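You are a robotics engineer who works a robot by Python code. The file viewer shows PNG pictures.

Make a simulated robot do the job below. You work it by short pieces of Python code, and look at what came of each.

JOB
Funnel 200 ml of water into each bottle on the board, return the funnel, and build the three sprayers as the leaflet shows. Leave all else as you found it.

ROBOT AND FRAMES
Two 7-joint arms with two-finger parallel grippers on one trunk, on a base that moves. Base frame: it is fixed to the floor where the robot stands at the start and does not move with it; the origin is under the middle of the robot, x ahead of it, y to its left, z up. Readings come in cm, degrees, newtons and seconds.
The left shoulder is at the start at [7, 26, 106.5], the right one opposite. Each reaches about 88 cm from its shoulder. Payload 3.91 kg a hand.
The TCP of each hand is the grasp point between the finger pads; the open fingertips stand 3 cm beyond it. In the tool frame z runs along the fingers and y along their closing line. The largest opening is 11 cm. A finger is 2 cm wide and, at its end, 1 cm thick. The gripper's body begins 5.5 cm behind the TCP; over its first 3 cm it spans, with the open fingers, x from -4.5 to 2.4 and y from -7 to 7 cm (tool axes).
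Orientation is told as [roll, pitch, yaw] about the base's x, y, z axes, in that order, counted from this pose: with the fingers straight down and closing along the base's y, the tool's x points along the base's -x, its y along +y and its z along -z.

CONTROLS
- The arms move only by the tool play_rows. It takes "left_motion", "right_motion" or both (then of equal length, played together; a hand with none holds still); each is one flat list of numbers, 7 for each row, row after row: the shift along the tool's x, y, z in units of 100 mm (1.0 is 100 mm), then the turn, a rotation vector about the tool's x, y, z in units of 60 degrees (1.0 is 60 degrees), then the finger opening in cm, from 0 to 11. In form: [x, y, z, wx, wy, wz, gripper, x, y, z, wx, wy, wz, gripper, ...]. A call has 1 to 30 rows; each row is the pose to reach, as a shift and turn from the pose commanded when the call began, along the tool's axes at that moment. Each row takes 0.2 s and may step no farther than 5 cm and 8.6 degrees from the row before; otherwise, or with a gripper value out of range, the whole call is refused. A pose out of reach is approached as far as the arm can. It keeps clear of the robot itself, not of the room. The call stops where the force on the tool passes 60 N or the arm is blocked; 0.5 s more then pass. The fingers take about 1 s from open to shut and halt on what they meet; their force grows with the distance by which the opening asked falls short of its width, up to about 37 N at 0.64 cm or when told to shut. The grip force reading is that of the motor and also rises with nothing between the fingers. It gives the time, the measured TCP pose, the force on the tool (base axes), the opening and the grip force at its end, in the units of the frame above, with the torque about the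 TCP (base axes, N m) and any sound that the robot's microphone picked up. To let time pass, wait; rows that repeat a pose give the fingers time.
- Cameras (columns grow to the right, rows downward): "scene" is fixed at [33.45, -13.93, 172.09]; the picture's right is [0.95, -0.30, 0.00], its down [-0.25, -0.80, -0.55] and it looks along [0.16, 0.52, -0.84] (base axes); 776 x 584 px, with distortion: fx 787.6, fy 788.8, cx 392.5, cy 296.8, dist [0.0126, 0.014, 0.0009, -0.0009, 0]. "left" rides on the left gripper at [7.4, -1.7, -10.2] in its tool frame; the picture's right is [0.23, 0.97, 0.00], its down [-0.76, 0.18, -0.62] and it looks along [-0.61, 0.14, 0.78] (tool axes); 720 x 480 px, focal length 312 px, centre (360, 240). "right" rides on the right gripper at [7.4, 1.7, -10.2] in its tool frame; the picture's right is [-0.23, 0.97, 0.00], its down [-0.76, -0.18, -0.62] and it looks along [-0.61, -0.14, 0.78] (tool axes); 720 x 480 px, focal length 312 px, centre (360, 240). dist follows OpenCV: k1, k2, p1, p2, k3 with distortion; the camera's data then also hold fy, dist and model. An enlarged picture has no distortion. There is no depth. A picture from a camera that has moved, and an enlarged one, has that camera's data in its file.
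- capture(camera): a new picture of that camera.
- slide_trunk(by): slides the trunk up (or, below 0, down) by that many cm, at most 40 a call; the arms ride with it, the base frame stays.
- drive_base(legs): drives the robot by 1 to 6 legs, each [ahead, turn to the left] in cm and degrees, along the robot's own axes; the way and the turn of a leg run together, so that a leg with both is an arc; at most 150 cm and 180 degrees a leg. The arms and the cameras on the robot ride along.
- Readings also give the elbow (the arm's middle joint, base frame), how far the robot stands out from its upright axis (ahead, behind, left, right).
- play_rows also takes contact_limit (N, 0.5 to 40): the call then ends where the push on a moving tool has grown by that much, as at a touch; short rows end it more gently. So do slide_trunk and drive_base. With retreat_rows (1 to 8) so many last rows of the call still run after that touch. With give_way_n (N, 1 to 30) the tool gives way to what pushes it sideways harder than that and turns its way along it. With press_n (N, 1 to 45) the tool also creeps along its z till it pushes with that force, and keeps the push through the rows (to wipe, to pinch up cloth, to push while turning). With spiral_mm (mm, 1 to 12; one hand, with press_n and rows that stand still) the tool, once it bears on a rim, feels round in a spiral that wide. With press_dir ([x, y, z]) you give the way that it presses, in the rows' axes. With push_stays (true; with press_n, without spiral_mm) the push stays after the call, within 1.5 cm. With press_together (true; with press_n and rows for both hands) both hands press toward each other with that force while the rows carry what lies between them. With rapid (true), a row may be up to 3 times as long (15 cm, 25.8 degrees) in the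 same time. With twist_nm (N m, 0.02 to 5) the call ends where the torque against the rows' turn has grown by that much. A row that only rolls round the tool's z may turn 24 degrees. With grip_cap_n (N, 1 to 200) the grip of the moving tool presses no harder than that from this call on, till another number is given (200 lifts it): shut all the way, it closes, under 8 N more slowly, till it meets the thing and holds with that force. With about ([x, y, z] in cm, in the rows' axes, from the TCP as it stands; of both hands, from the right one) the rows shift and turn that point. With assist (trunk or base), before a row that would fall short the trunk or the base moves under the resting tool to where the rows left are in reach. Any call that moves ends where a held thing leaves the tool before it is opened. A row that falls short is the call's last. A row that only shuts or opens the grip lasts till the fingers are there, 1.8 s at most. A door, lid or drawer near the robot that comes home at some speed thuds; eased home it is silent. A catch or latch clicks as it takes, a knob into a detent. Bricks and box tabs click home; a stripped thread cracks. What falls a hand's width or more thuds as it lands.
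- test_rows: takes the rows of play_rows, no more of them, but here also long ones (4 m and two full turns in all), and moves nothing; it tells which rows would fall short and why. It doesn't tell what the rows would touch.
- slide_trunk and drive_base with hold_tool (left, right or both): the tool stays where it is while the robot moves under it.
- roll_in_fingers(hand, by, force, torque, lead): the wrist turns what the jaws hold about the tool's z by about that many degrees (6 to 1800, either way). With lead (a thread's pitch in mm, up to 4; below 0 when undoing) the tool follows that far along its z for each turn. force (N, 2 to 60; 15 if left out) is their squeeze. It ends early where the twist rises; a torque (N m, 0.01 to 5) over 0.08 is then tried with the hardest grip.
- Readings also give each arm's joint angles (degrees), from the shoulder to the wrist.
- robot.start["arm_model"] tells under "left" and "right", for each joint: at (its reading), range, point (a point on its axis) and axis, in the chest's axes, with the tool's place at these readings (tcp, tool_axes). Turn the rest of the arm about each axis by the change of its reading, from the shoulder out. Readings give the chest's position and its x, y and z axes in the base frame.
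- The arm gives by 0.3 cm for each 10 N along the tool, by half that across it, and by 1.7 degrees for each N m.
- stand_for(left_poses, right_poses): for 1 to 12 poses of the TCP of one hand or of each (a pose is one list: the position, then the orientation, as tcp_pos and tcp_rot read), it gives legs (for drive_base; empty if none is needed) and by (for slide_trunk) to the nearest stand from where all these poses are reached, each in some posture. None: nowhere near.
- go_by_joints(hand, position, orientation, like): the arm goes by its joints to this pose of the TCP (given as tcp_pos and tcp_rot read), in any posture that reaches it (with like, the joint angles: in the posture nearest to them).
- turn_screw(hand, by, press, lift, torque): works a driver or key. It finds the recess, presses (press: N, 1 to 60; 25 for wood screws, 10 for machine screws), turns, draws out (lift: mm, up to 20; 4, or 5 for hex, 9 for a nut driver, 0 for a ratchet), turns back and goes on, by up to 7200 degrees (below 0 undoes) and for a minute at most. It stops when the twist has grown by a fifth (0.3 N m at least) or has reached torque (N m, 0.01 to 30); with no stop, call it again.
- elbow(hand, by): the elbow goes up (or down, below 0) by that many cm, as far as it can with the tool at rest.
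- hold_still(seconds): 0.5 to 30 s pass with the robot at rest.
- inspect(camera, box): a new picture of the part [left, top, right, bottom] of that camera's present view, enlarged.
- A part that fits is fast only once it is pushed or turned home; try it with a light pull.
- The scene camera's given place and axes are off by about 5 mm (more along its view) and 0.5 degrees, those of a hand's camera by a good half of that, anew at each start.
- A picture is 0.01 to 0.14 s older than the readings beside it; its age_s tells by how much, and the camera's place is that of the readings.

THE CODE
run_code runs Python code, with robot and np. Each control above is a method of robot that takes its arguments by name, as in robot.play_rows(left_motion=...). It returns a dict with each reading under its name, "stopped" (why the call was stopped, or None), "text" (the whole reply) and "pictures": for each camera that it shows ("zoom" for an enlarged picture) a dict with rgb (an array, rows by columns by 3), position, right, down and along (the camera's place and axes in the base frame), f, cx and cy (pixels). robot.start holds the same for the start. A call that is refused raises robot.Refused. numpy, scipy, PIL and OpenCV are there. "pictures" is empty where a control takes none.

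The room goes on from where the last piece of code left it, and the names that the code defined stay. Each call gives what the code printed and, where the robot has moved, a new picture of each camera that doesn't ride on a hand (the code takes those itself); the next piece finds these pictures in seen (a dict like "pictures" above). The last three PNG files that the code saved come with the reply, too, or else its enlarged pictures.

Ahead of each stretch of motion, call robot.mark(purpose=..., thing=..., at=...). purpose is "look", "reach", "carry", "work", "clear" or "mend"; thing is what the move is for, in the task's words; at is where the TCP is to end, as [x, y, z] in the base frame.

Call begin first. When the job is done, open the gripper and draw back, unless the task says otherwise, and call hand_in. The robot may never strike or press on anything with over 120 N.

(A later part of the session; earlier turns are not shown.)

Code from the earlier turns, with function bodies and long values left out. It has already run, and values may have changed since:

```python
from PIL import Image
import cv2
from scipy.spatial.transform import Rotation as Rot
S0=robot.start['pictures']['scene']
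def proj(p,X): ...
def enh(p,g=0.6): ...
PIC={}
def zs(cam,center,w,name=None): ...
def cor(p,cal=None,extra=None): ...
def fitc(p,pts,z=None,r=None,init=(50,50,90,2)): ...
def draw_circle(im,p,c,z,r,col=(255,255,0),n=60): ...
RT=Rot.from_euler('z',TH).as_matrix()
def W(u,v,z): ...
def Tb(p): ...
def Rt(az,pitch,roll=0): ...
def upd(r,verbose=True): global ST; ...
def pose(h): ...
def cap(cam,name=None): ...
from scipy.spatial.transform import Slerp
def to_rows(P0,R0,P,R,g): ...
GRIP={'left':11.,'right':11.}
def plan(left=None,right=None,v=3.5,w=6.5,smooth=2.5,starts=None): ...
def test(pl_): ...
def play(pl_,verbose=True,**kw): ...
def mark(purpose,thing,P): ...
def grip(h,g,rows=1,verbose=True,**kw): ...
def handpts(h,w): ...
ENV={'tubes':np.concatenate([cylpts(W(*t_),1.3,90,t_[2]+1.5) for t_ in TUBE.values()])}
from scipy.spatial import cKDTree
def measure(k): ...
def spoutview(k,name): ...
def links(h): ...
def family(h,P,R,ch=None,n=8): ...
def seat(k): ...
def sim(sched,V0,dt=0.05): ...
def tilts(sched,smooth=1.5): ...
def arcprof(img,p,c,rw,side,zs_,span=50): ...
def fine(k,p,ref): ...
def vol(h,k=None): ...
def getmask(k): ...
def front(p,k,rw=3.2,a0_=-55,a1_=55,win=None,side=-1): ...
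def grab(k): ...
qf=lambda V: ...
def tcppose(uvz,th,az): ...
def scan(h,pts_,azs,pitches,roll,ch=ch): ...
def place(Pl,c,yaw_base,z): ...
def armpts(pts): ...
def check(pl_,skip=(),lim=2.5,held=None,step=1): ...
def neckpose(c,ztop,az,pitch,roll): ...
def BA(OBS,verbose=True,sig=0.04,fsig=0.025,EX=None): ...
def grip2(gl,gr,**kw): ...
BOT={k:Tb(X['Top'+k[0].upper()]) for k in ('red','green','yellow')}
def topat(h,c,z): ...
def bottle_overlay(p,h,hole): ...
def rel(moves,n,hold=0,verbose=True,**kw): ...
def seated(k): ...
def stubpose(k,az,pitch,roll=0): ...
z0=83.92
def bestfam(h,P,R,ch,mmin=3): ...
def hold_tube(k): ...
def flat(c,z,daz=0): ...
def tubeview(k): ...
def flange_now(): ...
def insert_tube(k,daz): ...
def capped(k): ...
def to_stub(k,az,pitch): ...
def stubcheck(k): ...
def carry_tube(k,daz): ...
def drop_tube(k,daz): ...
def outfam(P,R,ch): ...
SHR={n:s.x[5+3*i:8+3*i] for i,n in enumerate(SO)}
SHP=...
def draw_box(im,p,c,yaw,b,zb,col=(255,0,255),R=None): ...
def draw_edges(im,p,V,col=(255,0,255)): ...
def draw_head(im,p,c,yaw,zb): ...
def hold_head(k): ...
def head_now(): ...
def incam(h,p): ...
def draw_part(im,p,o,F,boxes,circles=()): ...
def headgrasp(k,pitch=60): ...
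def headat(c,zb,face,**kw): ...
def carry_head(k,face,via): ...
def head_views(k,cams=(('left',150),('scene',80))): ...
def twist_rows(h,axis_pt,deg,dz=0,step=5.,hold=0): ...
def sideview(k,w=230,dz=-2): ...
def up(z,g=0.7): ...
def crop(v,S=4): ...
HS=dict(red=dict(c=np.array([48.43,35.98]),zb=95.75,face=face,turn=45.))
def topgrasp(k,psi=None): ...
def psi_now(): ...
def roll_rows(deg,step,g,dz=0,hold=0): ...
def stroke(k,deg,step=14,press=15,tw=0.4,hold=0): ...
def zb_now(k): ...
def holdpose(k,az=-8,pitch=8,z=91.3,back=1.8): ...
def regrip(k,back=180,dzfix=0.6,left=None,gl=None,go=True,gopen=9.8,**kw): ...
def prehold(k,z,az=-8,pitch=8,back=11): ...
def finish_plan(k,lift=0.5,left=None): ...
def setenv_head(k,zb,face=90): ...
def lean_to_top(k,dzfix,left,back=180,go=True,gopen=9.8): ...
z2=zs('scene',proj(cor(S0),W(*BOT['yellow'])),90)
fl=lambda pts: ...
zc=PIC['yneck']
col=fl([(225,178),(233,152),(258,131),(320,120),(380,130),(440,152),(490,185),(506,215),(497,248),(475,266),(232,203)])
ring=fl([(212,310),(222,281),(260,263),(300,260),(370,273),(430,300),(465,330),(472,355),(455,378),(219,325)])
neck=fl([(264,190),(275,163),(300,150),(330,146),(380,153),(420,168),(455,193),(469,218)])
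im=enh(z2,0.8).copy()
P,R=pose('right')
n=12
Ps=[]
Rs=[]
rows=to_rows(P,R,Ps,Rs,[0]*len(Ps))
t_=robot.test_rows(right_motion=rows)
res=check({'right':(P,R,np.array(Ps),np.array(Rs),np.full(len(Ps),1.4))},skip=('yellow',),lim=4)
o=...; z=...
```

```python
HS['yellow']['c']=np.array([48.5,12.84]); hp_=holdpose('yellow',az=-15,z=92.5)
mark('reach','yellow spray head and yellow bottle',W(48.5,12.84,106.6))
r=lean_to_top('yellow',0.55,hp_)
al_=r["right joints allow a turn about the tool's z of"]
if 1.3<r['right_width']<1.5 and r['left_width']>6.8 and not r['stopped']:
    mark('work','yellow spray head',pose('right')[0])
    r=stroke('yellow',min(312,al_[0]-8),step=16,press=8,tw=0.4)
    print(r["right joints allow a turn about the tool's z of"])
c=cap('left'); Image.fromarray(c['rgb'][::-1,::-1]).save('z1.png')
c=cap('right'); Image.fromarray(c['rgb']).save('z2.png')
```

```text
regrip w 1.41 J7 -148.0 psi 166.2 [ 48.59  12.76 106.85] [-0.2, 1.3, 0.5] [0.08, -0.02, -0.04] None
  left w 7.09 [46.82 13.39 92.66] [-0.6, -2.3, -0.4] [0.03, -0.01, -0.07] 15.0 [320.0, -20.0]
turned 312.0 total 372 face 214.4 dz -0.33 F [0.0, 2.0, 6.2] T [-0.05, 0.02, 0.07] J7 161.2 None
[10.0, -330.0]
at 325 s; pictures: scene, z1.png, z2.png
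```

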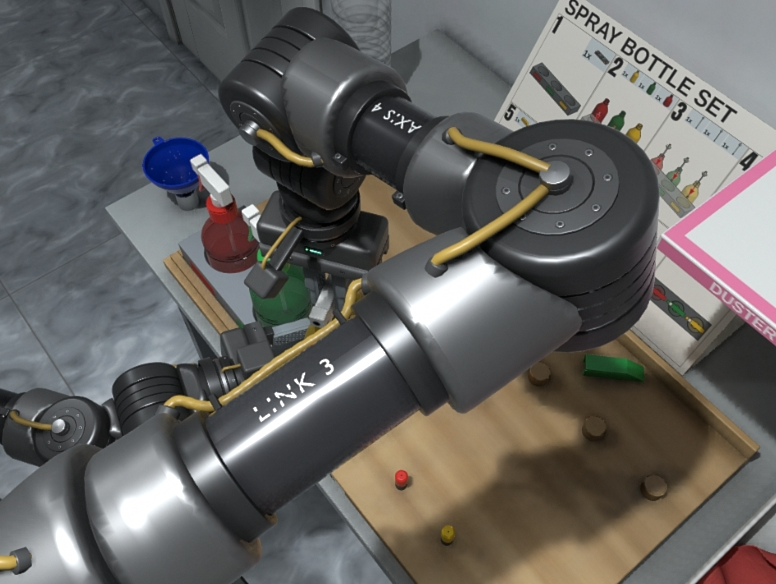

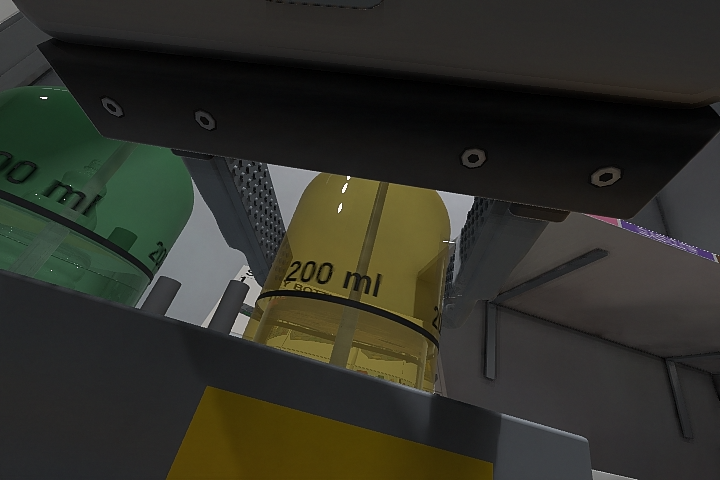

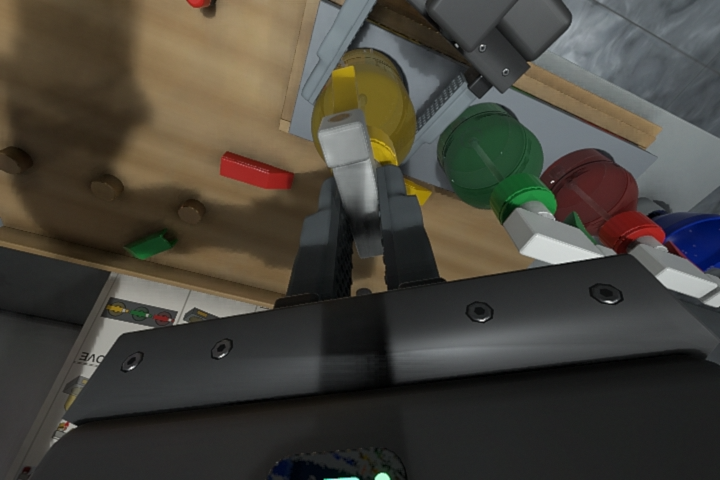

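```python
r=regrip('yellow',dzfix=0.6)
if 1.3<r['right_width']<1.5:
    r=stroke('yellow',177,step=14,press=8,tw=0.45)
    if not r['stopped']:
        print(r['left_ft_torque'],r['left_width'])
        za=zs('left',(350,250),300)
        r=stroke('yellow',11,step=3,press=8,tw=max(0.3,0.78-abs(r['right_ft_torque'][2])),hold=2)
        print(r['left_ft_torque'],r['left_width'])
        zb_=zs('left',(350,250),300); Image.fromarray(np.vstack([up(za),up(zb_)])).save('z1.png')
c=cap('right'); Image.fromarray(c['rgb']).save('z3.png')
```

```text
regrip w 1.41 J7 -17.3 psi 34.2 [ 48.47  12.82 106.59] [1.0, 1.0, -0.6] [-0.01, -0.01, 0.04] None
turned 176.6 total 549 face 37.8 dz -0.15 F [2.5, 1.1, 6.8] T [0.12, -0.24, 0.32] J7 158.1 None
[-0.1, -0.1, -0.26] 7.09
turned 9.0 total 558 face 28.8 dz -0.02 F [0.7, 0.0, -0.8] T [0.0, -0.03, -0.04] J7 166.9 stopped in row 4 (right hand): the torque grew by the amount asked; the commanded pose is now the measured one
t 335.7 stopped: stopped in row 4 (right hand): the torque grew by the amount asked; the commanded pose is now the measured one
  left uvz [46.92 13.43 92.64] z [ 0.951 -0.276 -0.141] x [-0.136  0.037 -0.99 ] w 7.09 gf 14.8 F [0.7, 0.9, 0.3] T [0.07, -0.04, 0.06] q [12.3, -5.8, -73.1, 90.7, 40.6, -22.0, 1.5]
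  right uvz [ 48.66  12.98 106.42] z [ 0.005  0.005 -1.   ] x [-0.878 -0.479 -0.007] w 1.41 gf 36.7 F [0.7, 0.0, -0.8] T [0.0, -0.03, -0.04] q [104.7, 28.3, -102.8, 117.8, -78.7, 8.5, 166.9]
   right joints allow a turn about the tool's z of: [0.0, -340.0] / stopped in row 4 (right hand): the torque grew by the amount asked; the commanded pose is now the measured one
[0.07, -0.04, 0.06] 7.09
at 337 s; pictures: scene, z1.png, z3.png
```

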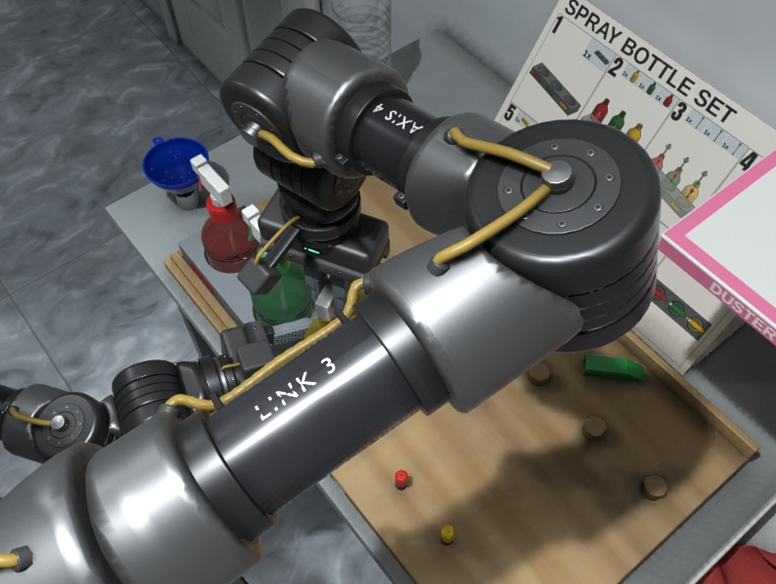

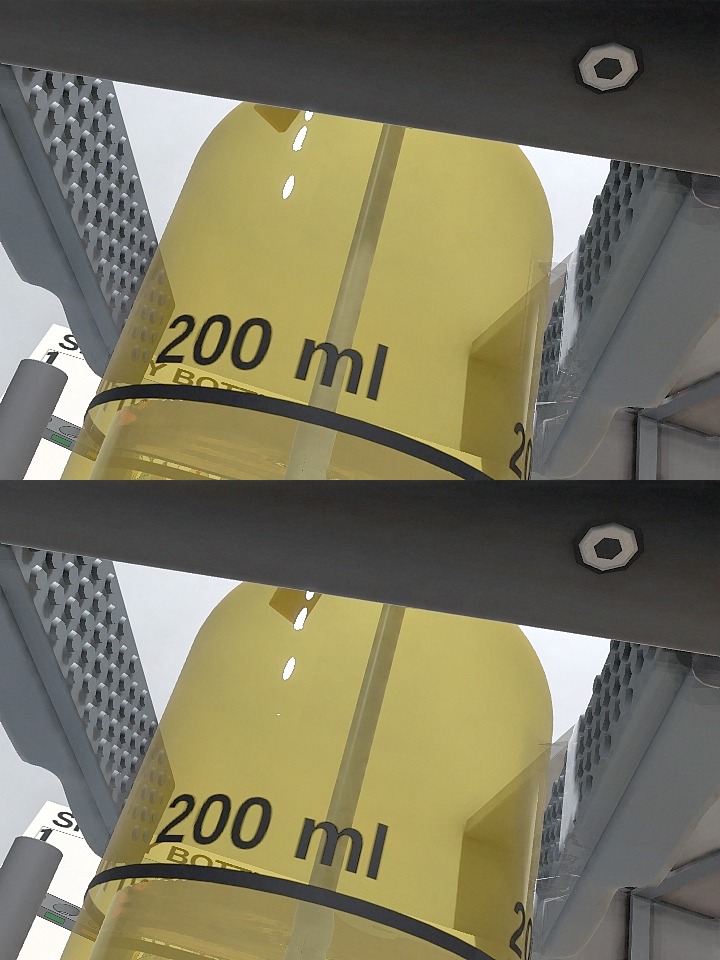

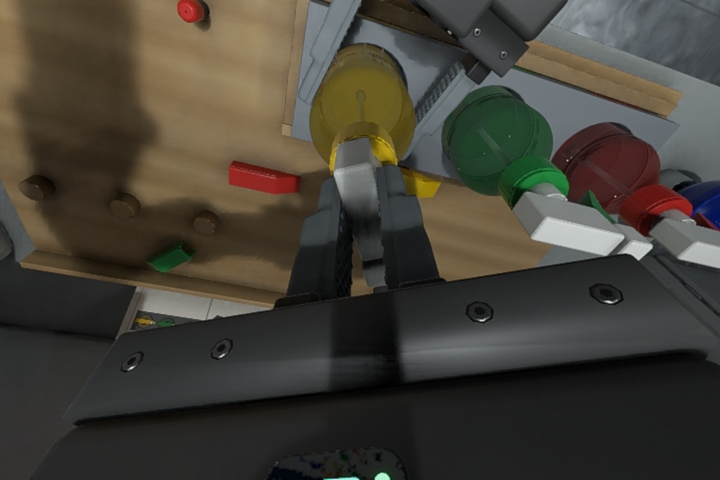

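```python
HS['yellow']['zbf']=99.66-0.32*(HS['yellow']['turn']-45)/360; setenv_head('yellow',HS['yellow']['zbf'])
print(SHR, SHP.min(0),SHP.max(0))
def shgrasp(k,flip,pitch=90,a=-2.5,tip=0.5):
    x,y,yw=SHR[k]; c=np.array([x+a*np.cos(np.radians(yw)),y+a*np.sin(np.radians(yw)),z0+tip+0.7])
    R=Rt(yw-21.1+(180 if flip else 0),pitch,180); return c-2.3*R[:,2],R
def static(h,P,R,g,skip=(),lim=4):
    trees={k:cKDTree(v) for k,v in ENV.items() if k not in skip}; hp=handpts(h,g)@R.T+P
    return {k:round(float(t.query(hp)[0].min()),2) for k,t in trees.items() if t.query(hp)[0].min()<lim}
for k in ('red','yellow','green'):
    for flip in (0,1):
        for pit in (90,70,50):
            P,R=shgrasp(k,flip,pit); print(k,flip,pit,Tb(P).round(1),static('right',P,R,3.0,skip=('shroud_'+k,)))
```

```text
{'yellow': array([ 46.45445665,  35.93243939, -74.27687026]), 'red': array([ 56.09017271,  22.9212216 , -68.43450427]), 'green': array([ 70.28895511,  22.55728474, 155.45666604])} [-7.53 -1.02  0.  ] [0.   1.02 1.81]
red 0 90 [60.6  3.7 87.4] {'yellow': 3.22}
red 0 70 [60.6  4.5 87.3] {'yellow': 1.55, 'holder': 3.19}
red 0 50 [60.5  5.2 86.9] {'yellow': 1.4, 'holder': 0.58}
red 1 90 [60.6  3.7 87.4] {}
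red 1 70 [60.6  2.9 87.3] {}
red 1 50 [60.6  2.2 86.9] {}
yellow 0 90 [56.5 19.3 87.4] {'green': 0.07, 'yellow': 0.2, 'holder': 0.16, 'head_green': 1.43, 'head_yellow': 1.72}
yellow 0 70 [56.6 20.1 87.3] {'green': 0.12, 'yellow': 1.67, 'holder': 0.11, 'head_green': 1.76, 'head_yellow': 2.1}
yellow 0 50 [56.6 20.8 86.9] {'red': 2.47, 'green': 0.16, 'holder': 0.21, 'head_red': 3.36, 'head_green': 2.32, 'head_yellow': 3.61}
yellow 1 90 [56.5 19.3 87.4] {'green': 0.17, 'yellow': 0.2, 'holder': 0.16, 'head_green': 1.58, 'head_yellow': 2.17}
yellow 1 70 [56.4 18.5 87.3] {'green': 1.36, 'yellow': 0.12, 'holder': 0.13, 'head_green': 3.83, 'head_yellow': 1.14}
yellow 1 50 [56.4 17.8 86.9] {'green': 2.84, 'yellow': 0.09, 'holder': 0.13, 'head_yellow': 1.16}
green 0 90 [75.4 -6.  87.4] {'rail': 0.18}
green 0 70 [76.  -6.6 87.3] {'rail': 0.07}
green 0 50 [76.5 -7.1 86.9] {'rail': 0.11}
green 1 90 [75.4 -6.  87.4] {'rail': 0.18}
green 1 70 [74.9 -5.5 87.3] {'rail': 0.46}
green 1 50 [74.4 -5.  86.9] {'rail': 0.6}
at 337 s; pictures: none, as the robot has not moved
```

```python
E=ENV['rail']@RT; print(E.min(0),E.max(0),len(E))
for zq in (85,86,88,92,96,100,105,110):
    m_=np.abs(E[:,2]-zq)<0.6
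    if m_.any(): print(zq,E[m_].min(0).round(1),E[m_].max(0).round(1))
E=ENV['holder']@RT; print(E.min(0),E.max(0))
def nearest(h,P,R,g,k):
    hp0=handpts(h,g); hp=hp0@R.T+P; d,i=cKDTree(ENV[k]).query(hp); j=d.argmin(); return round(float(d[j]),2),hp0[j].round(1),Tb(ENV[k][i[j]]).round(1)
for pit in (80,70,60,50):
  for roll in (180,0):
    x,y,yw=SHR['green']; a=-2.5; c=np.array([x+a*np.cos(np.radians(yw)),y+a*np.sin(np.radians(yw)),z0+1.2]); R=Rt(yw-21.1+180,pit,roll); P=c-2.3*R[:,2]
    print(pit,roll,nearest('right',P,R,3.0,'rail'),nearest('right',P,R,3.0,'shelf'))
for beta in (15,20,25,30):
  for flip in (0,1):
    x,y,yw=SHR['yellow']; a=-2.5; ax_=np.array([np.cos(np.radians(yw)),np.sin(np.radians(yw)),0])
    R=Rot.from_rotvec(-ax_*np.radians(beta)).as_matrix()@Rt(yw-21.1+180*flip,90,180); c=np.array([x,y,0])+a*ax_+[0,0,z0+1.0]; P=c-3*R[:,2]
    print(beta,flip,Tb(R[:,2]).round(2),Tb(P).round(1),static('right',P,R,3.2,skip=('shroud_yellow',)))
Image.fromarray(S0['rgb']).save('z1.png')
```

```text
[ 78.8 -26.   84.3] [80.3 43.3 87.3] 1206
85 [ 78.8 -26.   85. ] [80.3 43.3 85. ]
86 [ 78.8 -26.   85.8] [80.3 43.3 86.6]
[43.25  7.43 84.  ] [53.63 41.47 87.73]
80 180 (0.17, array([ 1.2, -3.7,  1. ]), array([78.8, -4.3, 86.6])) (13.42, array([  4.5,   4.5, -19. ]), array([ 72.6,  -9.6, 120.3]))
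80 0 (0.17, array([-1.2,  3.7,  1. ]), array([78.8, -4.3, 86.6])) (13.42, array([ -4.5,  -4.5, -19. ]), array([ 72.6,  -9.6, 120.3]))
70 180 (0.46, array([ 1.2, -3.7,  0.3]), array([78.8, -3.6, 87.3])) (13.73, array([  4.5,   4.5, -19. ]), array([ 70.6,  -8.6, 120.3]))
70 0 (0.46, array([-1.2,  3.7,  0.3]), array([78.8, -3.6, 87.3])) (13.73, array([ -4.5,  -4.5, -19. ]), array([ 70.6,  -8.6, 120.3]))
60 180 (0.55, array([ 1.2, -3.7,  1. ]), array([78.8, -3.6, 86.6])) (15.09, array([  4.5,   4.5, -19. ]), array([ 67.5,  -8.6, 120.3]))
60 0 (0.55, array([-1.2,  3.7,  1. ]), array([78.8, -3.6, 86.6])) (15.09, array([ -4.5,  -4.5, -19. ]), array([ 67.5,  -8.6, 120.3]))
50 180 (0.6, array([ 1. , -2.7,  3. ]), array([78.8, -5. , 85. ])) (16.73, array([ 10. ,   3.9, -13.5]), array([ 70.6,  -8.6, 120.3]))
50 0 (0.6, array([-1. ,  2.7,  3. ]), array([78.8, -5. , 85. ])) (17.39, array([ -4.5,  -4.5, -19. ]), array([ 66.5,  -8.6, 120.3]))
15 0 [-0.26  0.02 -0.97] [57.3 19.2 87.8] {'green': 0.75, 'yellow': 2.01, 'holder': 0.22, 'head_green': 2.8, 'head_yellow': 3.86}
15 1 [-0.26  0.02 -0.97] [57.3 19.2 87.8] {'green': 1.14, 'yellow': 0.42, 'holder': 0.22, 'head_green': 3.17, 'head_yellow': 3.05}
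20 0 [-0.34  0.03 -0.94] [57.5 19.2 87.7] {'green': 1.71, 'yellow': 2.51, 'holder': 0.42, 'head_green': 3.64}
20 1 [-0.34  0.03 -0.94] [57.5 19.2 87.7] {'green': 2.05, 'yellow': 1.07, 'holder': 0.42, 'head_green': 3.96, 'head_yellow': 3.83}
25 0 [-0.42  0.04 -0.91] [57.8 19.2 87.6] {'green': 2.66, 'yellow': 3.12, 'holder': 0.38}
25 1 [-0.42  0.04 -0.91] [57.8 19.2 87.6] {'green': 2.95, 'yellow': 1.78, 'holder': 0.38}
30 0 [-0.5   0.05 -0.87] [58.  19.1 87.5] {'green': 3.36, 'yellow': 3.77, 'holder': 0.46}
30 1 [-0.5   0.05 -0.87] [58.  19.1 87.5] {'green': 3.36, 'yellow': 2.62, 'holder': 0.46}
at 337 s; pictures: z1.png
```

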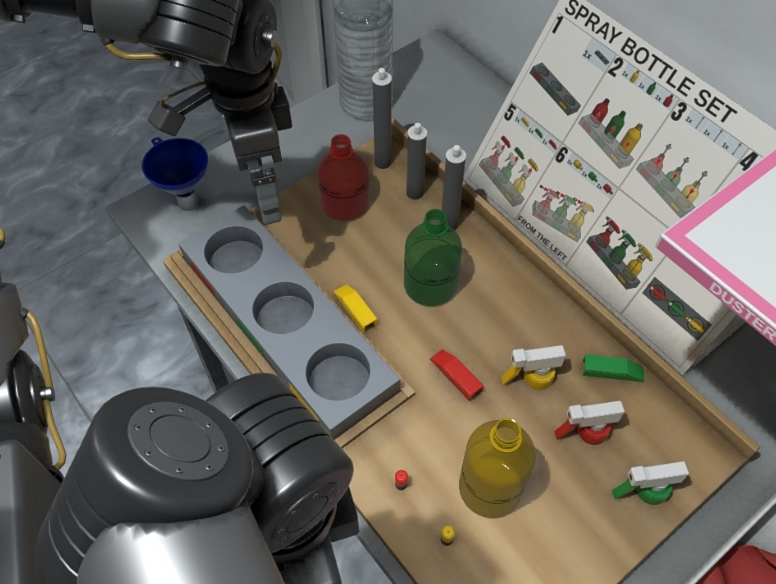

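```python
def vview(h,P,R,pts):
    cp=np.array([7.4,-1.7 if h=='left' else 1.7,-10.2]); s=1 if h=='left' else -1
    rt=np.array([0.23*s,0.97,0]); dn=np.array([-0.76,0.18*s,-0.62]); al=np.array([-0.61,0.14*s,0.78]); out=[]
    for p in pts:
        q=R.T@(p-P)-cp; out.append((round(719-(360+312*(q@rt)/(q@al))),round(479-(240+312*(q@dn)/(q@al))),round(np.linalg.norm(q))))
    return out
tops=[W(48.45,HS[k]['c'][1]+dv,HS[k]['zbf']+dz) for k in ('red','green','yellow') for dv,dz in ((2.5,9),(0,5))]
Pl,Rl=pose('left')
for P_,R_ in ((W(32,26,105),Rt(-8,4,0)),(W(34,25,106),Rt(-12,0,0)),(W(34,25,104),Rt(-12,-5,0)),(W(35,24,108),Rt(-12,5,0))):
    print(Tb(P_),vview('left',P_,R_,tops))
    lw_=[dict(P=Pl-9.5*Rl[:,2]*[1,1,0]+[0,0,0.5],R=Rl,g=8.8,v=2.5),dict(P=P_,R=R_,v=3)]
    GRIP['left']=8.8; d,pl_=finish_plan('yellow',left=lw_); GRIP['left']=0
    check(pl_,skip=('head_yellow','yellow'),lim=6); test(pl_)
```

```text
[ 32.  26. 105.] [(192, 317, 31), (195, 374, 29), (331, 330, 28), (347, 386, 28), (461, 344, 31), (488, 400, 31)]
clear {'lh-green': (0.7, 0), 'lh-holder': (3.4, 0), 'lh-head_green': (3.7, 0)}
   left margin [ 60.  18.  69.   5.  23.  90. 133.] end q [ -6.   5. -77. 139.  61. -25. -39.] elbow [-5. 44. 91.]
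   right margin [ 63.  51.  42.  26.   5. 105.   5.] end q [ 107.   28. -105.  118.  -77.   10.  106.] elbow [ 50. -10. 138.]
12 rows: every row is in reach
[ 34.  25. 106.] [(139, 319, 29), (136, 386, 27), (301, 339, 26), (315, 404, 25), (442, 359, 28), (469, 422, 28)]
clear {'lh-green': (0.7, 0), 'lh-holder': (3.4, 0), 'lh-head_green': (3.7, 0)}
   left margin [ 66.  18.  69.   8.  28.  89. 142.] end q [  0.   7. -77. 136.  56. -26. -30.] elbow [-1. 46. 91.]
   right margin [ 63.  51.  42.  26.   5. 105.   5.] end q [ 107.   28. -105.  118.  -77.   10.  106.] elbow [ 50. -10. 138.]
12 rows: every row is in reach
[ 34.  25. 104.] [(148, 306, 29), (143, 369, 27), (304, 330, 26), (318, 392, 25), (441, 353, 29), (470, 414, 28)]
clear {'lh-green': (0.7, 0), 'lh-holder': (3.4, 0), 'lh-head_green': (3.7, 0)}
   left margin [ 67.  18.  68.  14.  31.  93. 151.] end q [  1.  12. -79. 130.  53. -16. -21.] elbow [-1. 49. 91.]
   right margin [ 63.  51.  42.  26.   5. 105.   5.] end q [ 107.   28. -105.  118.  -77.   10.  106.] elbow [ 50. -10. 138.]
12 rows: every row is in reach
[ 35.  24. 108.] [(112, 325, 28), (109, 398, 27), (284, 343, 25), (299, 412, 24), (434, 360, 27), (462, 427, 27)]
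clear {'lh-green': (0.7, 0), 'lh-holder': (3.4, 0), 'lh-head_green': (3.7, 0)}
   left margin [ 65.  18.  69.   5.  23.  79. 129.] end q [ -1.  -2. -74. 139.  61. -36. -43.] elbow [-0. 41. 91.]
   right margin [ 63.  51.  42.  26.   5. 105.   5.] end q [ 107.   28. -105.  118.  -77.   10.  106.] elbow [ 50. -10. 138.]
12 rows: left hand would fall short: row 11, 12 (row 11: the arm would meet the robot's body; short by 1.8 cm and 1.0 degrees; the last pose is in reach with the trunk moved by 5.0 cm; with assist the robot looks for a place from which the rows are in reach)
at 347 s; pictures: scene
```

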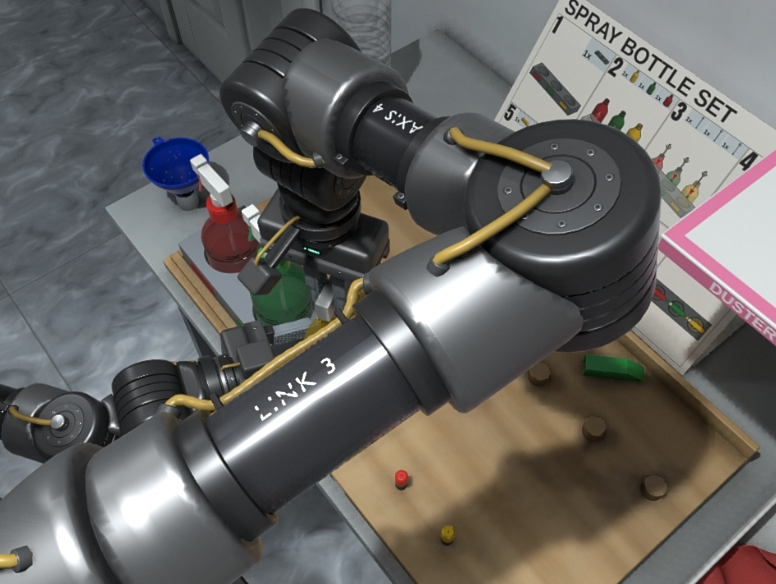

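```python
lw_=[dict(P=Pl-9.5*Rl[:,2]*[1,1,0]+[0,0,0.5],R=Rl,g=8.6,v=2.5),dict(P=W(34,25,104),R=Rt(-12,-5,0),v=3)]
mark('clear','yellow bottle',lw_[-1]['P'])
grip('left',8.6,verbose=False)
d,pl_=finish_plan('yellow',left=lw_)
mark('work','yellow sprayer',pl_['right'][2][-1])
r=play(pl_); HS['yellow']['face']+=d
print(psi_now())
c=cap('left','l_park0'); Image.fromarray(c['rgb'][::-1,::-1]).save('z2.png')
z=zs('left',proj(cor(c),W(48.4,30,101)),300); Image.fromarray(up(z)).save('z1.png')
c=cap('right'); Image.fromarray(c['rgb']).save('z3.png')
```

```text
t 350.5 stopped: None
  left uvz [ 33.92  24.85 104.14] z [ 0.975 -0.204  0.085] x [ 0.084 -0.016 -0.996] w 8.56 gf 0.0 F [1.0, -0.2, -0.2] T [0.0, 0.03, 0.03] q [0.6, 11.1, -78.1, 129.9, 52.8, -15.6, -21.0]
  right uvz [ 48.8   12.89 106.86] z [-0.002  0.005 -1.   ] x [ 0.007 -1.    -0.005] w 1.41 gf 37.1 F [0.1, 0.6, -2.8] T [0.03, 0.1, 0.0] q [111.7, 26.6, -112.9, 118.2, -69.4, 11.1, 106.0]
   left joints allow a turn about the tool's z of: [150.0, -190.0] / right joints allow a turn about the tool's z of: [60.0, -280.0]
  err left [-0.08 -0.15  0.14] [0.12 0.08 0.2 ]
  err right [ 0.18 -0.07 -0.06] [0.1  0.   0.45]
-89.6
at 352 s; pictures: scene, z2.png, z1.png, z3.png
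```

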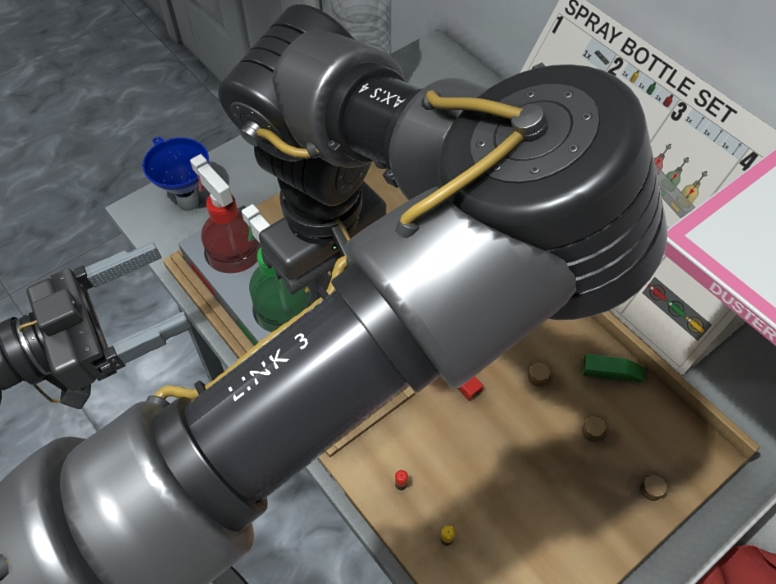

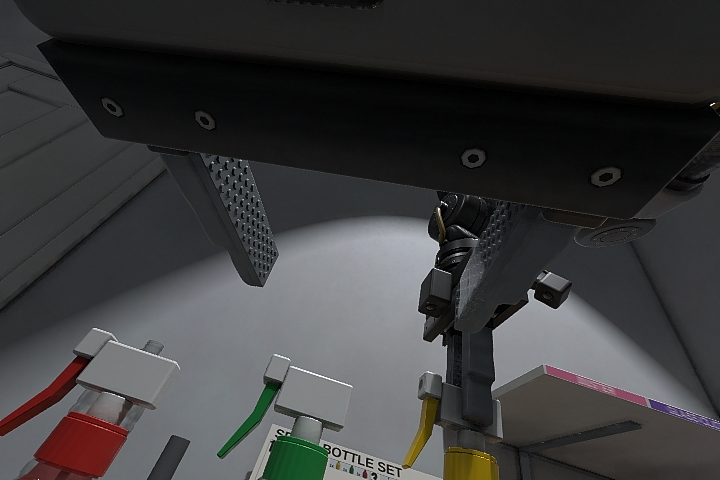

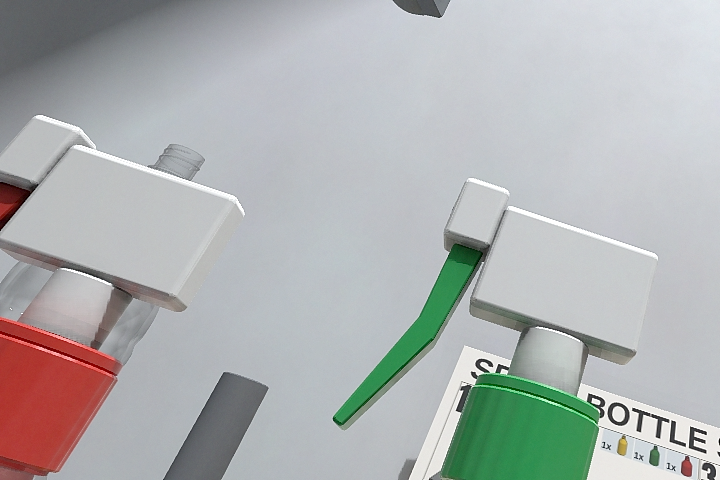

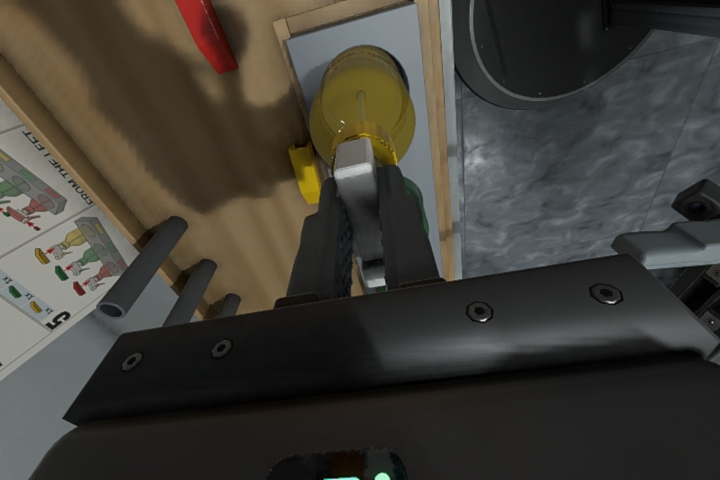

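```python
P,R=pose('right')
mark('clear','yellow sprayer',P+[0,0,5])
rows=[]
for d,g in ((W(-0.15,0,-0.2),0),(W(-0.25,-0.03,-0.46),0),(W(-0.25,-0.03,-0.46),5)): rows+=[*map(float,R.T@d/10),0,0,0,g]
r=upd(robot.play_rows(right_motion=rows),False); GRIP['right']=5; print(r['right_contact_force'],Tb(pose('right')[0]))
def ylean(beta=22,tip=1.0,du=0.1,a=-2.5):
    x,y,yw=SHR['yellow']; ax_=np.array([np.cos(np.radians(yw)),np.sin(np.radians(yw)),0])
    R=Rot.from_rotvec(-ax_*np.radians(beta)).as_matrix()@Rt(yw-21.1,90,180); c=np.array([x,y,0])+a*ax_+[0,0,z0+tip]+W(du,0,0); return c-3*R[:,2],R
P,R=pose('right'); Pg,Rg=ylean()
wps=[dict(P=P+[0,0,4.5],R=R,g=5,v=2.5),dict(P=W(58,15,111),R=Rt(-92,90,180),g=4),dict(P=Pg-15*Rg[:,2],R=Rg,g=3.2),dict(P=Pg-5*Rg[:,2],R=Rg,v=2.5)]
pl_=plan(right=wps,smooth=3); res=check(pl_,lim=5); test(pl_)
p2=plan(right=wps+[dict(P=Pg,R=Rg)],smooth=3); check(p2,lim=5); test(p2)
```

```text
[-0.1, -0.2, 0.0] [ 48.441031    12.84242249 106.54      ]
clear {'rh-yellow': (2.7, 0), 'rh-head_yellow': (1.8, 2), 'rh-tube_green': (4.2, 12), 'rh-green': (4.8, 15), 'rh-holder': (3.6, 15), 'rh-shroud_yellow': (4.1, 15), 'rh-table': (4.3, 15)}
   right margin [54. 24. 10. 25. 12. 58. 65.] end q [  89.    4. -128.   48.  -68.   45.   68.] elbow [ 50.   5. 127.]
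16 rows: every row is in reach
clear {'rh-yellow': (2.7, 0), 'rh-head_yellow': (1.7, 2), 'rh-tube_green': (4.2, 11), 'rh-green': (2.2, 16), 'rh-holder': (0.5, 16), 'rh-shroud_yellow': (0.5, 15), 'rh-table': (-0.4, 16), 'rh-head_green': (4.1, 16)}
   right margin [54. 24. 10. 25. 11. 58. 65.] end q [  84.    4. -126.   49.  -66.   39.   70.] elbow [ 49.   5. 123.]
17 rows: every row is in reach
at 355 s; pictures: scene
```

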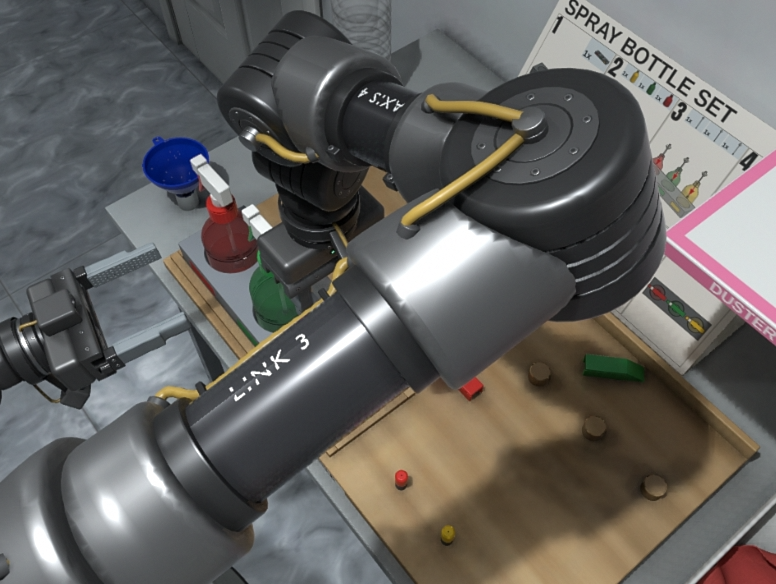

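```python
mark('reach','yellow shroud',Pg)
r=play(pl_)
SB=[(-5.08,0,1.02,0,1.81)]
def draw_sh(im,p,o,F,col=(255,0,255)):
    q=cor(p); E=[((0,1.02,1.81),(0,-1.02,1.81)),((0,1.02,1.81),(-5.08,1.02,1.81)),((0,-1.02,1.81),(-5.08,-1.02,1.81)),((-5.08,1.02,1.81),(-5.08,-1.02,1.81)),((0,1.02,0),(0,1.02,1.81)),((0,-1.02,0),(0,-1.02,1.81)),((0,1.02,0),(-5.08,1.02,0)),((0,-1.02,0),(-5.08,-1.02,0))]
    for a_,b_ in E:
        A=proj(q,o+F@np.array(a_,float)); B=proj(q,o+F@np.array(b_,float)); cv2.line(im,tuple(int(round(x*16)) for x in A),tuple(int(round(x*16)) for x in B),col,1,cv2.LINE_AA,4)
def Fz(yaw_base): return Rot.from_euler('z',yaw_base,degrees=True).as_matrix()
c=cap('right'); o=np.array([*SHR['yellow'][:2],z0]); F=Fz(SHR['yellow'][2])
zr_=zs('right',proj(cor(c),o+F@np.array([-2.5,0,1])),260); im=enh(zr_,0.7).copy(); draw_sh(im,zr_,o,F); Image.fromarray(im).save('z1.png')
Image.fromarray(c['rgb']).save('z2.png')
```

```text
t 358.9 stopped: None
  left uvz [ 33.91  24.91 104.12] z [ 0.976 -0.2    0.087] x [ 0.086 -0.016 -0.996] w 8.56 gf 0.2 F [0.2, 0.0, 0.3] T [0.0, 0.02, -0.02] q [0.7, 11.2, -78.1, 129.9, 52.8, -15.7, -21.0]
  right uvz [59.62 19.09 92.15] z [-0.375  0.033 -0.927] x [-0.096 -0.995  0.003] w 3.28 gf 0.1 F [-0.6, 0.3, -0.3] T [0.05, 0.0, -0.01] q [89.5, 3.7, -129.7, 48.1, -66.7, 45.8, 68.8]
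   right joints allow a turn about the tool's z of: [120.0, -260.0]
  err right [ 0.03  0.08 -0.19] [-0.19  0.12 -0.12]
at 359 s; pictures: scene, z1.png, z2.png
```

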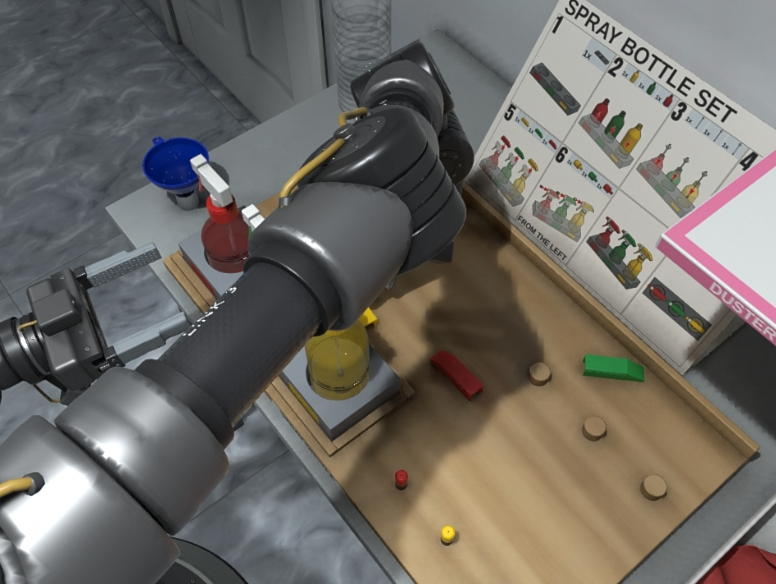

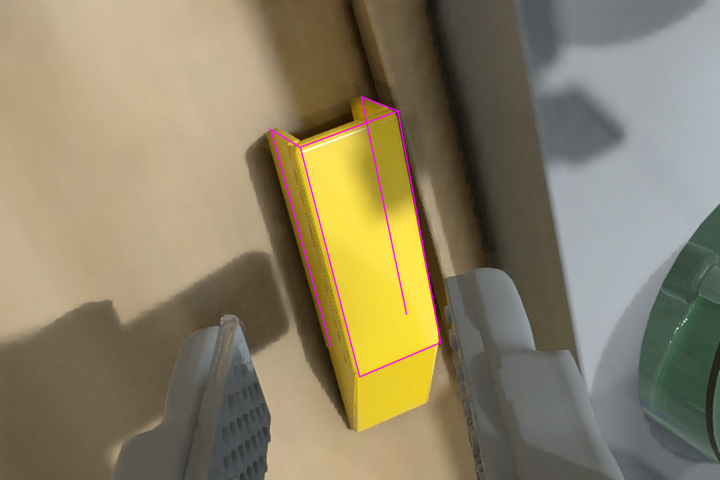

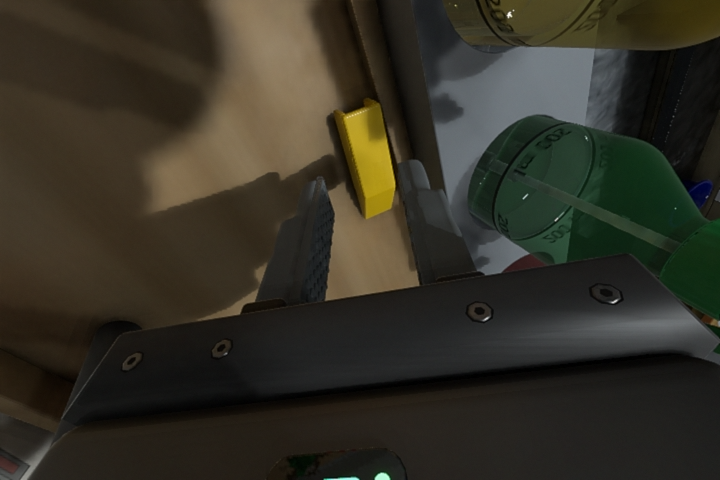

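```python
Pg,Rg=ylean(tip=1.05,du=0.05)
pl_=plan(right=[dict(P=Pg,R=Rg,g=3.0,v=0.8)],smooth=1.5)
r=play(pl_,contact_limit=5)
if not r['stopped']:
    R=pose('right')[1]; GRIP['right']=0
    r=upd(robot.play_rows(right_motion=[*map(float,R.T@np.array([0,0,-0.05])/10),0,0,0,0]*3,grip_cap_n=7))
c=cap('right'); zr_=zs('right',(360,170),260); Image.fromarray(enh(zr_,0.7)).save('z1.png')
Image.fromarray(c['rgb']).save('z2.png')
```

```text
t 364.1 stopped: None
  left uvz [ 33.92  24.91 104.12] z [ 0.976 -0.2    0.089] x [ 0.087 -0.017 -0.996] w 8.56 gf 0.1 F [-0.1, -0.5, 0.2] T [-0.01, 0.03, 0.0] q [0.6, 11.2, -78.1, 129.9, 52.8, -15.7, -21.0]
  right uvz [57.74 18.95 87.76] z [-0.375  0.031 -0.927] x [-0.094 -0.996  0.005] w 3.08 gf 0.0 F [-0.1, 0.7, 0.2] T [0.01, 0.02, 0.01] q [85.0, 4.7, -126.8, 50.0, -64.5, 39.7, 70.8]
   right joints allow a turn about the tool's z of: [120.0, -260.0]
  err right [ 0.07 -0.23  0.01] [-0.29  0.13 -0.02]
t 365.5 stopped: None
  left uvz [ 33.91  24.9  104.12] z [ 0.975 -0.204  0.087] x [ 0.086 -0.016 -0.996] w 8.56 gf 0.0 F [0.5, -0.1, -0.7] T [0.01, 0.02, 0.0] q [0.7, 11.2, -78.1, 129.9, 52.8, -15.6, -21.0]
  right uvz [57.67 19.13 87.83] z [-0.367  0.042 -0.929] x [-0.096 -0.995 -0.007] w 2.43 gf 7.5 F [0.3, 0.1, 0.1] T [0.03, 0.01, 0.01] q [85.0, 5.5, -126.0, 51.1, -64.3, 38.6, 71.1]
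   right joints allow a turn about the tool's z of: [120.0, -260.0]
at 366 s; pictures: scene, z1.png, z2.png
```

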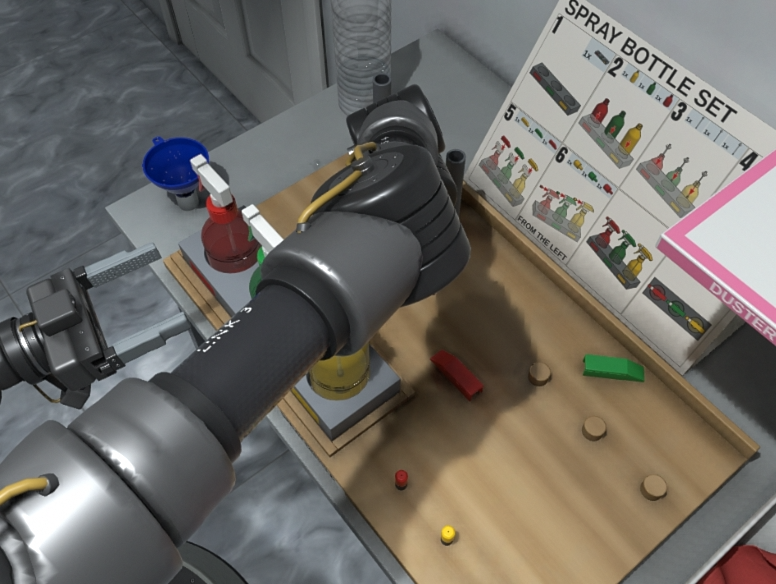

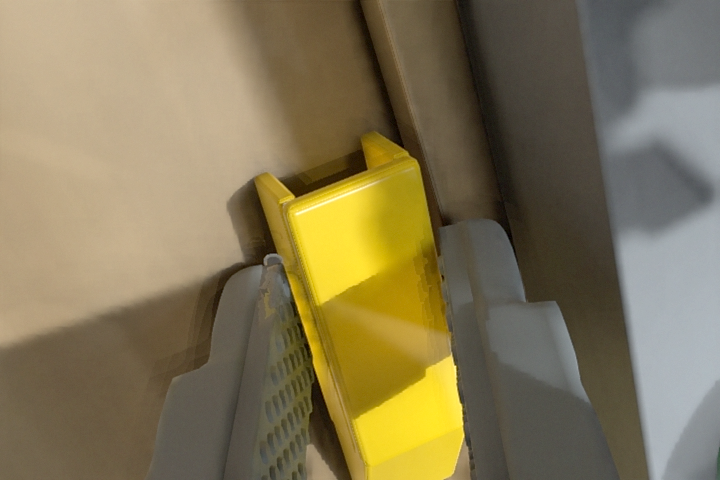

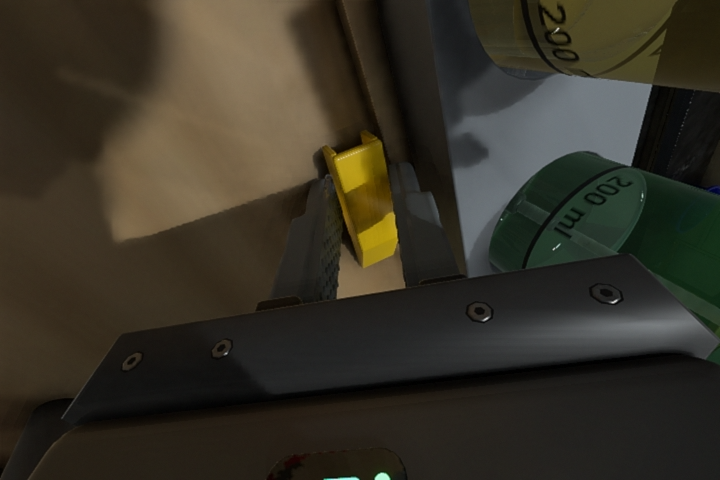

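```python
P,R=pose('right'); DU=5.2
mark('carry','yellow shroud',P+W(DU,0,0))
rows=[]
for du,dz in ((0.3,0.5),(1.3,0.9),(2.7,1.0),(4.1,0.8),(5.0,0.35),(DU,0.02)): rows+=[*map(float,R.T@W(du,0,dz)/10),0,0,0,0]
r=upd(robot.play_rows(right_motion=rows))
SHR['yellow']=SHR['yellow']+np.array([*W(DU,0,0)[:2],0])
c=cap('right'); o=np.array([*SHR['yellow'][:2],z0]); F=Fz(SHR['yellow'][2])
zr_=zs('right',(360,190),260); im=enh(zr_,0.7).copy(); draw_sh(im,zr_,o,F); Image.fromarray(im).save('z1.png')
```

```text
t 367.1 stopped: None
  left uvz [ 33.92  24.9  104.12] z [ 0.975 -0.202  0.087] x [ 0.086 -0.017 -0.996] w 8.56 gf 0.1 F [0.1, -1.0, -0.1] T [-0.02, -0.01, 0.01] q [0.6, 11.2, -78.1, 129.8, 52.8, -15.5, -20.9]
  right uvz [62.08 19.17 88.35] z [-0.369  0.04  -0.928] x [-0.096 -0.995 -0.005] w 2.42 gf 7.2 F [-0.2, 0.5, -0.2] T [-0.01, 0.0, 0.0] q [83.0, -4.2, -147.0, 30.3, -56.2, 61.9, 69.2]
   right hand out of reach, approached as far as the arm can: row 5 (row 5: joint 3 at its end (1 is at the shoulder); short by 0.6 cm and 0.0 degrees) / right joints allow a turn about the tool's z of: [110.0, -240.0]
at 367 s; pictures: scene, z1.png
```

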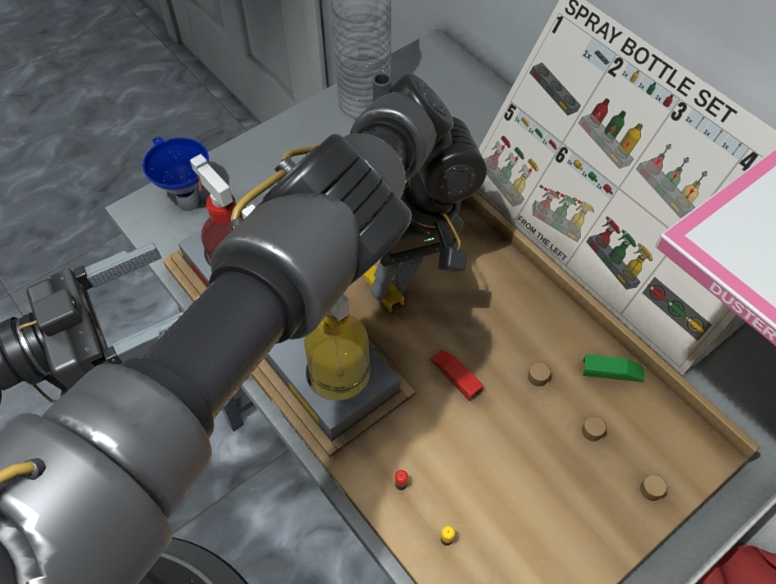

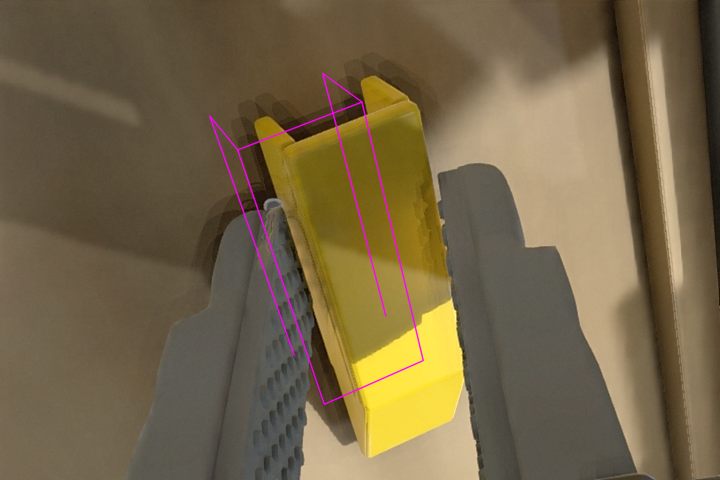

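```python
print(robot.test_rows(right_motion=[0,0,0,0,0,0,0])['text'])
P,R=pose('right')
for du in (0,-0.3,-0.6):
    print(du,robot.test_rows(right_motion=[*map(float,R.T@W(du,0,-0.55)/10),0,0,0,0])['text'])
SHR['yellow']=SHR['yellow']+np.array([*W(-DU+4.41-0.3,0,0)[:2],0])
Pg,Rg=shgrasp('yellow',0); print(Tb(Pg),static('right',Pg,Rg,3.2,skip=('shroud_yellow',)))
```

```text
every row is in reach
0 every row is in reach
-0.3 every row is in reach
-0.6 every row is in reach
[60.61967904 19.28883991 87.42      ] {'green': 2.07, 'yellow': 3.28, 'holder': 3.11}
at 370 s; pictures: scene
```

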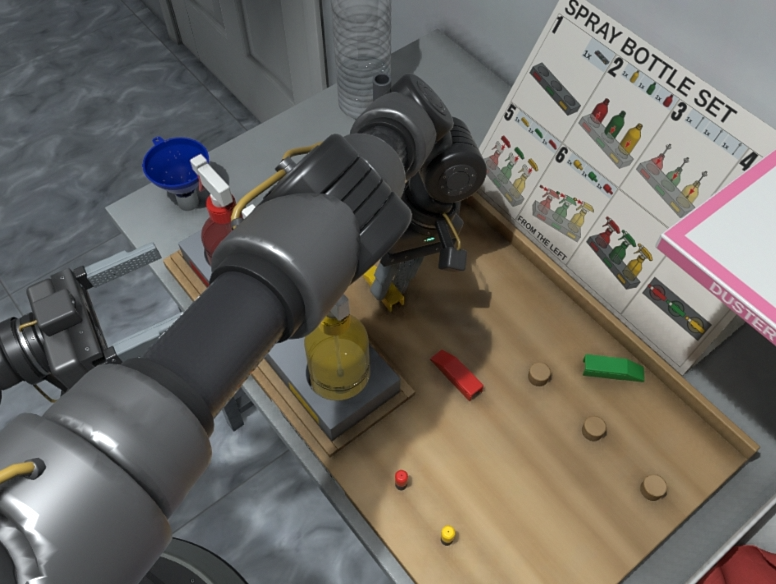

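```python
r=rel({'right':W(-0.3,0,-0.56)},2,contact_limit=4,verbose=False); print(Tb(pose('right')[0]).round(2),r['right_contact_force'],r['stopped'])
P,R=pose('right'); tipc=P+3*R[:,2]; tipg=Pg+3*Rg[:,2]; sl=Slerp([0,1],Rot.from_matrix([R,Rg]))
Ps=[P];Rs=[R];gs=[3.0]
for f in (0.15,0.4,0.65,0.88,1.0):
    Rf_=sl(f).as_matrix(); t_=tipc+(tipg-tipc)*np.array([f,f,f**1.5]); Ps.append(t_-3*Rf_[:,2]); Rs.append(Rf_); gs.append(3.0+0.4*min(1,f*2))
rows=to_rows(P,R,Ps,Rs,gs); t_=robot.test_rows(right_motion=rows); print(t_['text'])
print(min(((handpts('right',g-0.4)@R_.T+P_)[:,2].min()-z0).round(2) for P_,R_,g in zip(Ps,Rs,gs)))
if 'every' in t_['text']:
    mark('reach','yellow shroud',Pg)
    r=upd(robot.play_rows(right_motion=rows,grip_cap_n=200)); GRIP['right']=gs[-1]
c=cap('right'); o=np.array([*SHR['yellow'][:2],z0]); F=Fz(SHR['yellow'][2])
zr_=zs('right',(360,190),260); im=enh(zr_,0.7).copy(); draw_sh(im,zr_,o,F); Image.fromarray(im).save('z1.png')
```

```text
[61.85 19.13 87.73] [0.2, 1.4, -1.3] None
every row is in reach
0.09
t 375.6 stopped: None
  left uvz [ 33.92  24.89 104.12] z [ 0.975 -0.202  0.087] x [ 0.086 -0.016 -0.996] w 8.56 gf 0.1 F [0.4, -0.4, -0.2] T [-0.01, 0.0, -0.01] q [0.7, 11.2, -78.1, 129.8, 52.8, -15.5, -20.8]
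  right uvz [60.49 19.14 87.55] z [-0.003  0.    -1.   ] x [-0.096 -0.995  0.   ] w 3.34 gf 0.0 F [0.2, -1.2, 0.3] T [0.03, -0.02, 0.01] q [86.3, 10.9, -119.2, 67.6, -60.8, 7.5, 81.6]
   right joints allow a turn about the tool's z of: [100.0, -270.0]
at 376 s; pictures: scene, z1.png
```

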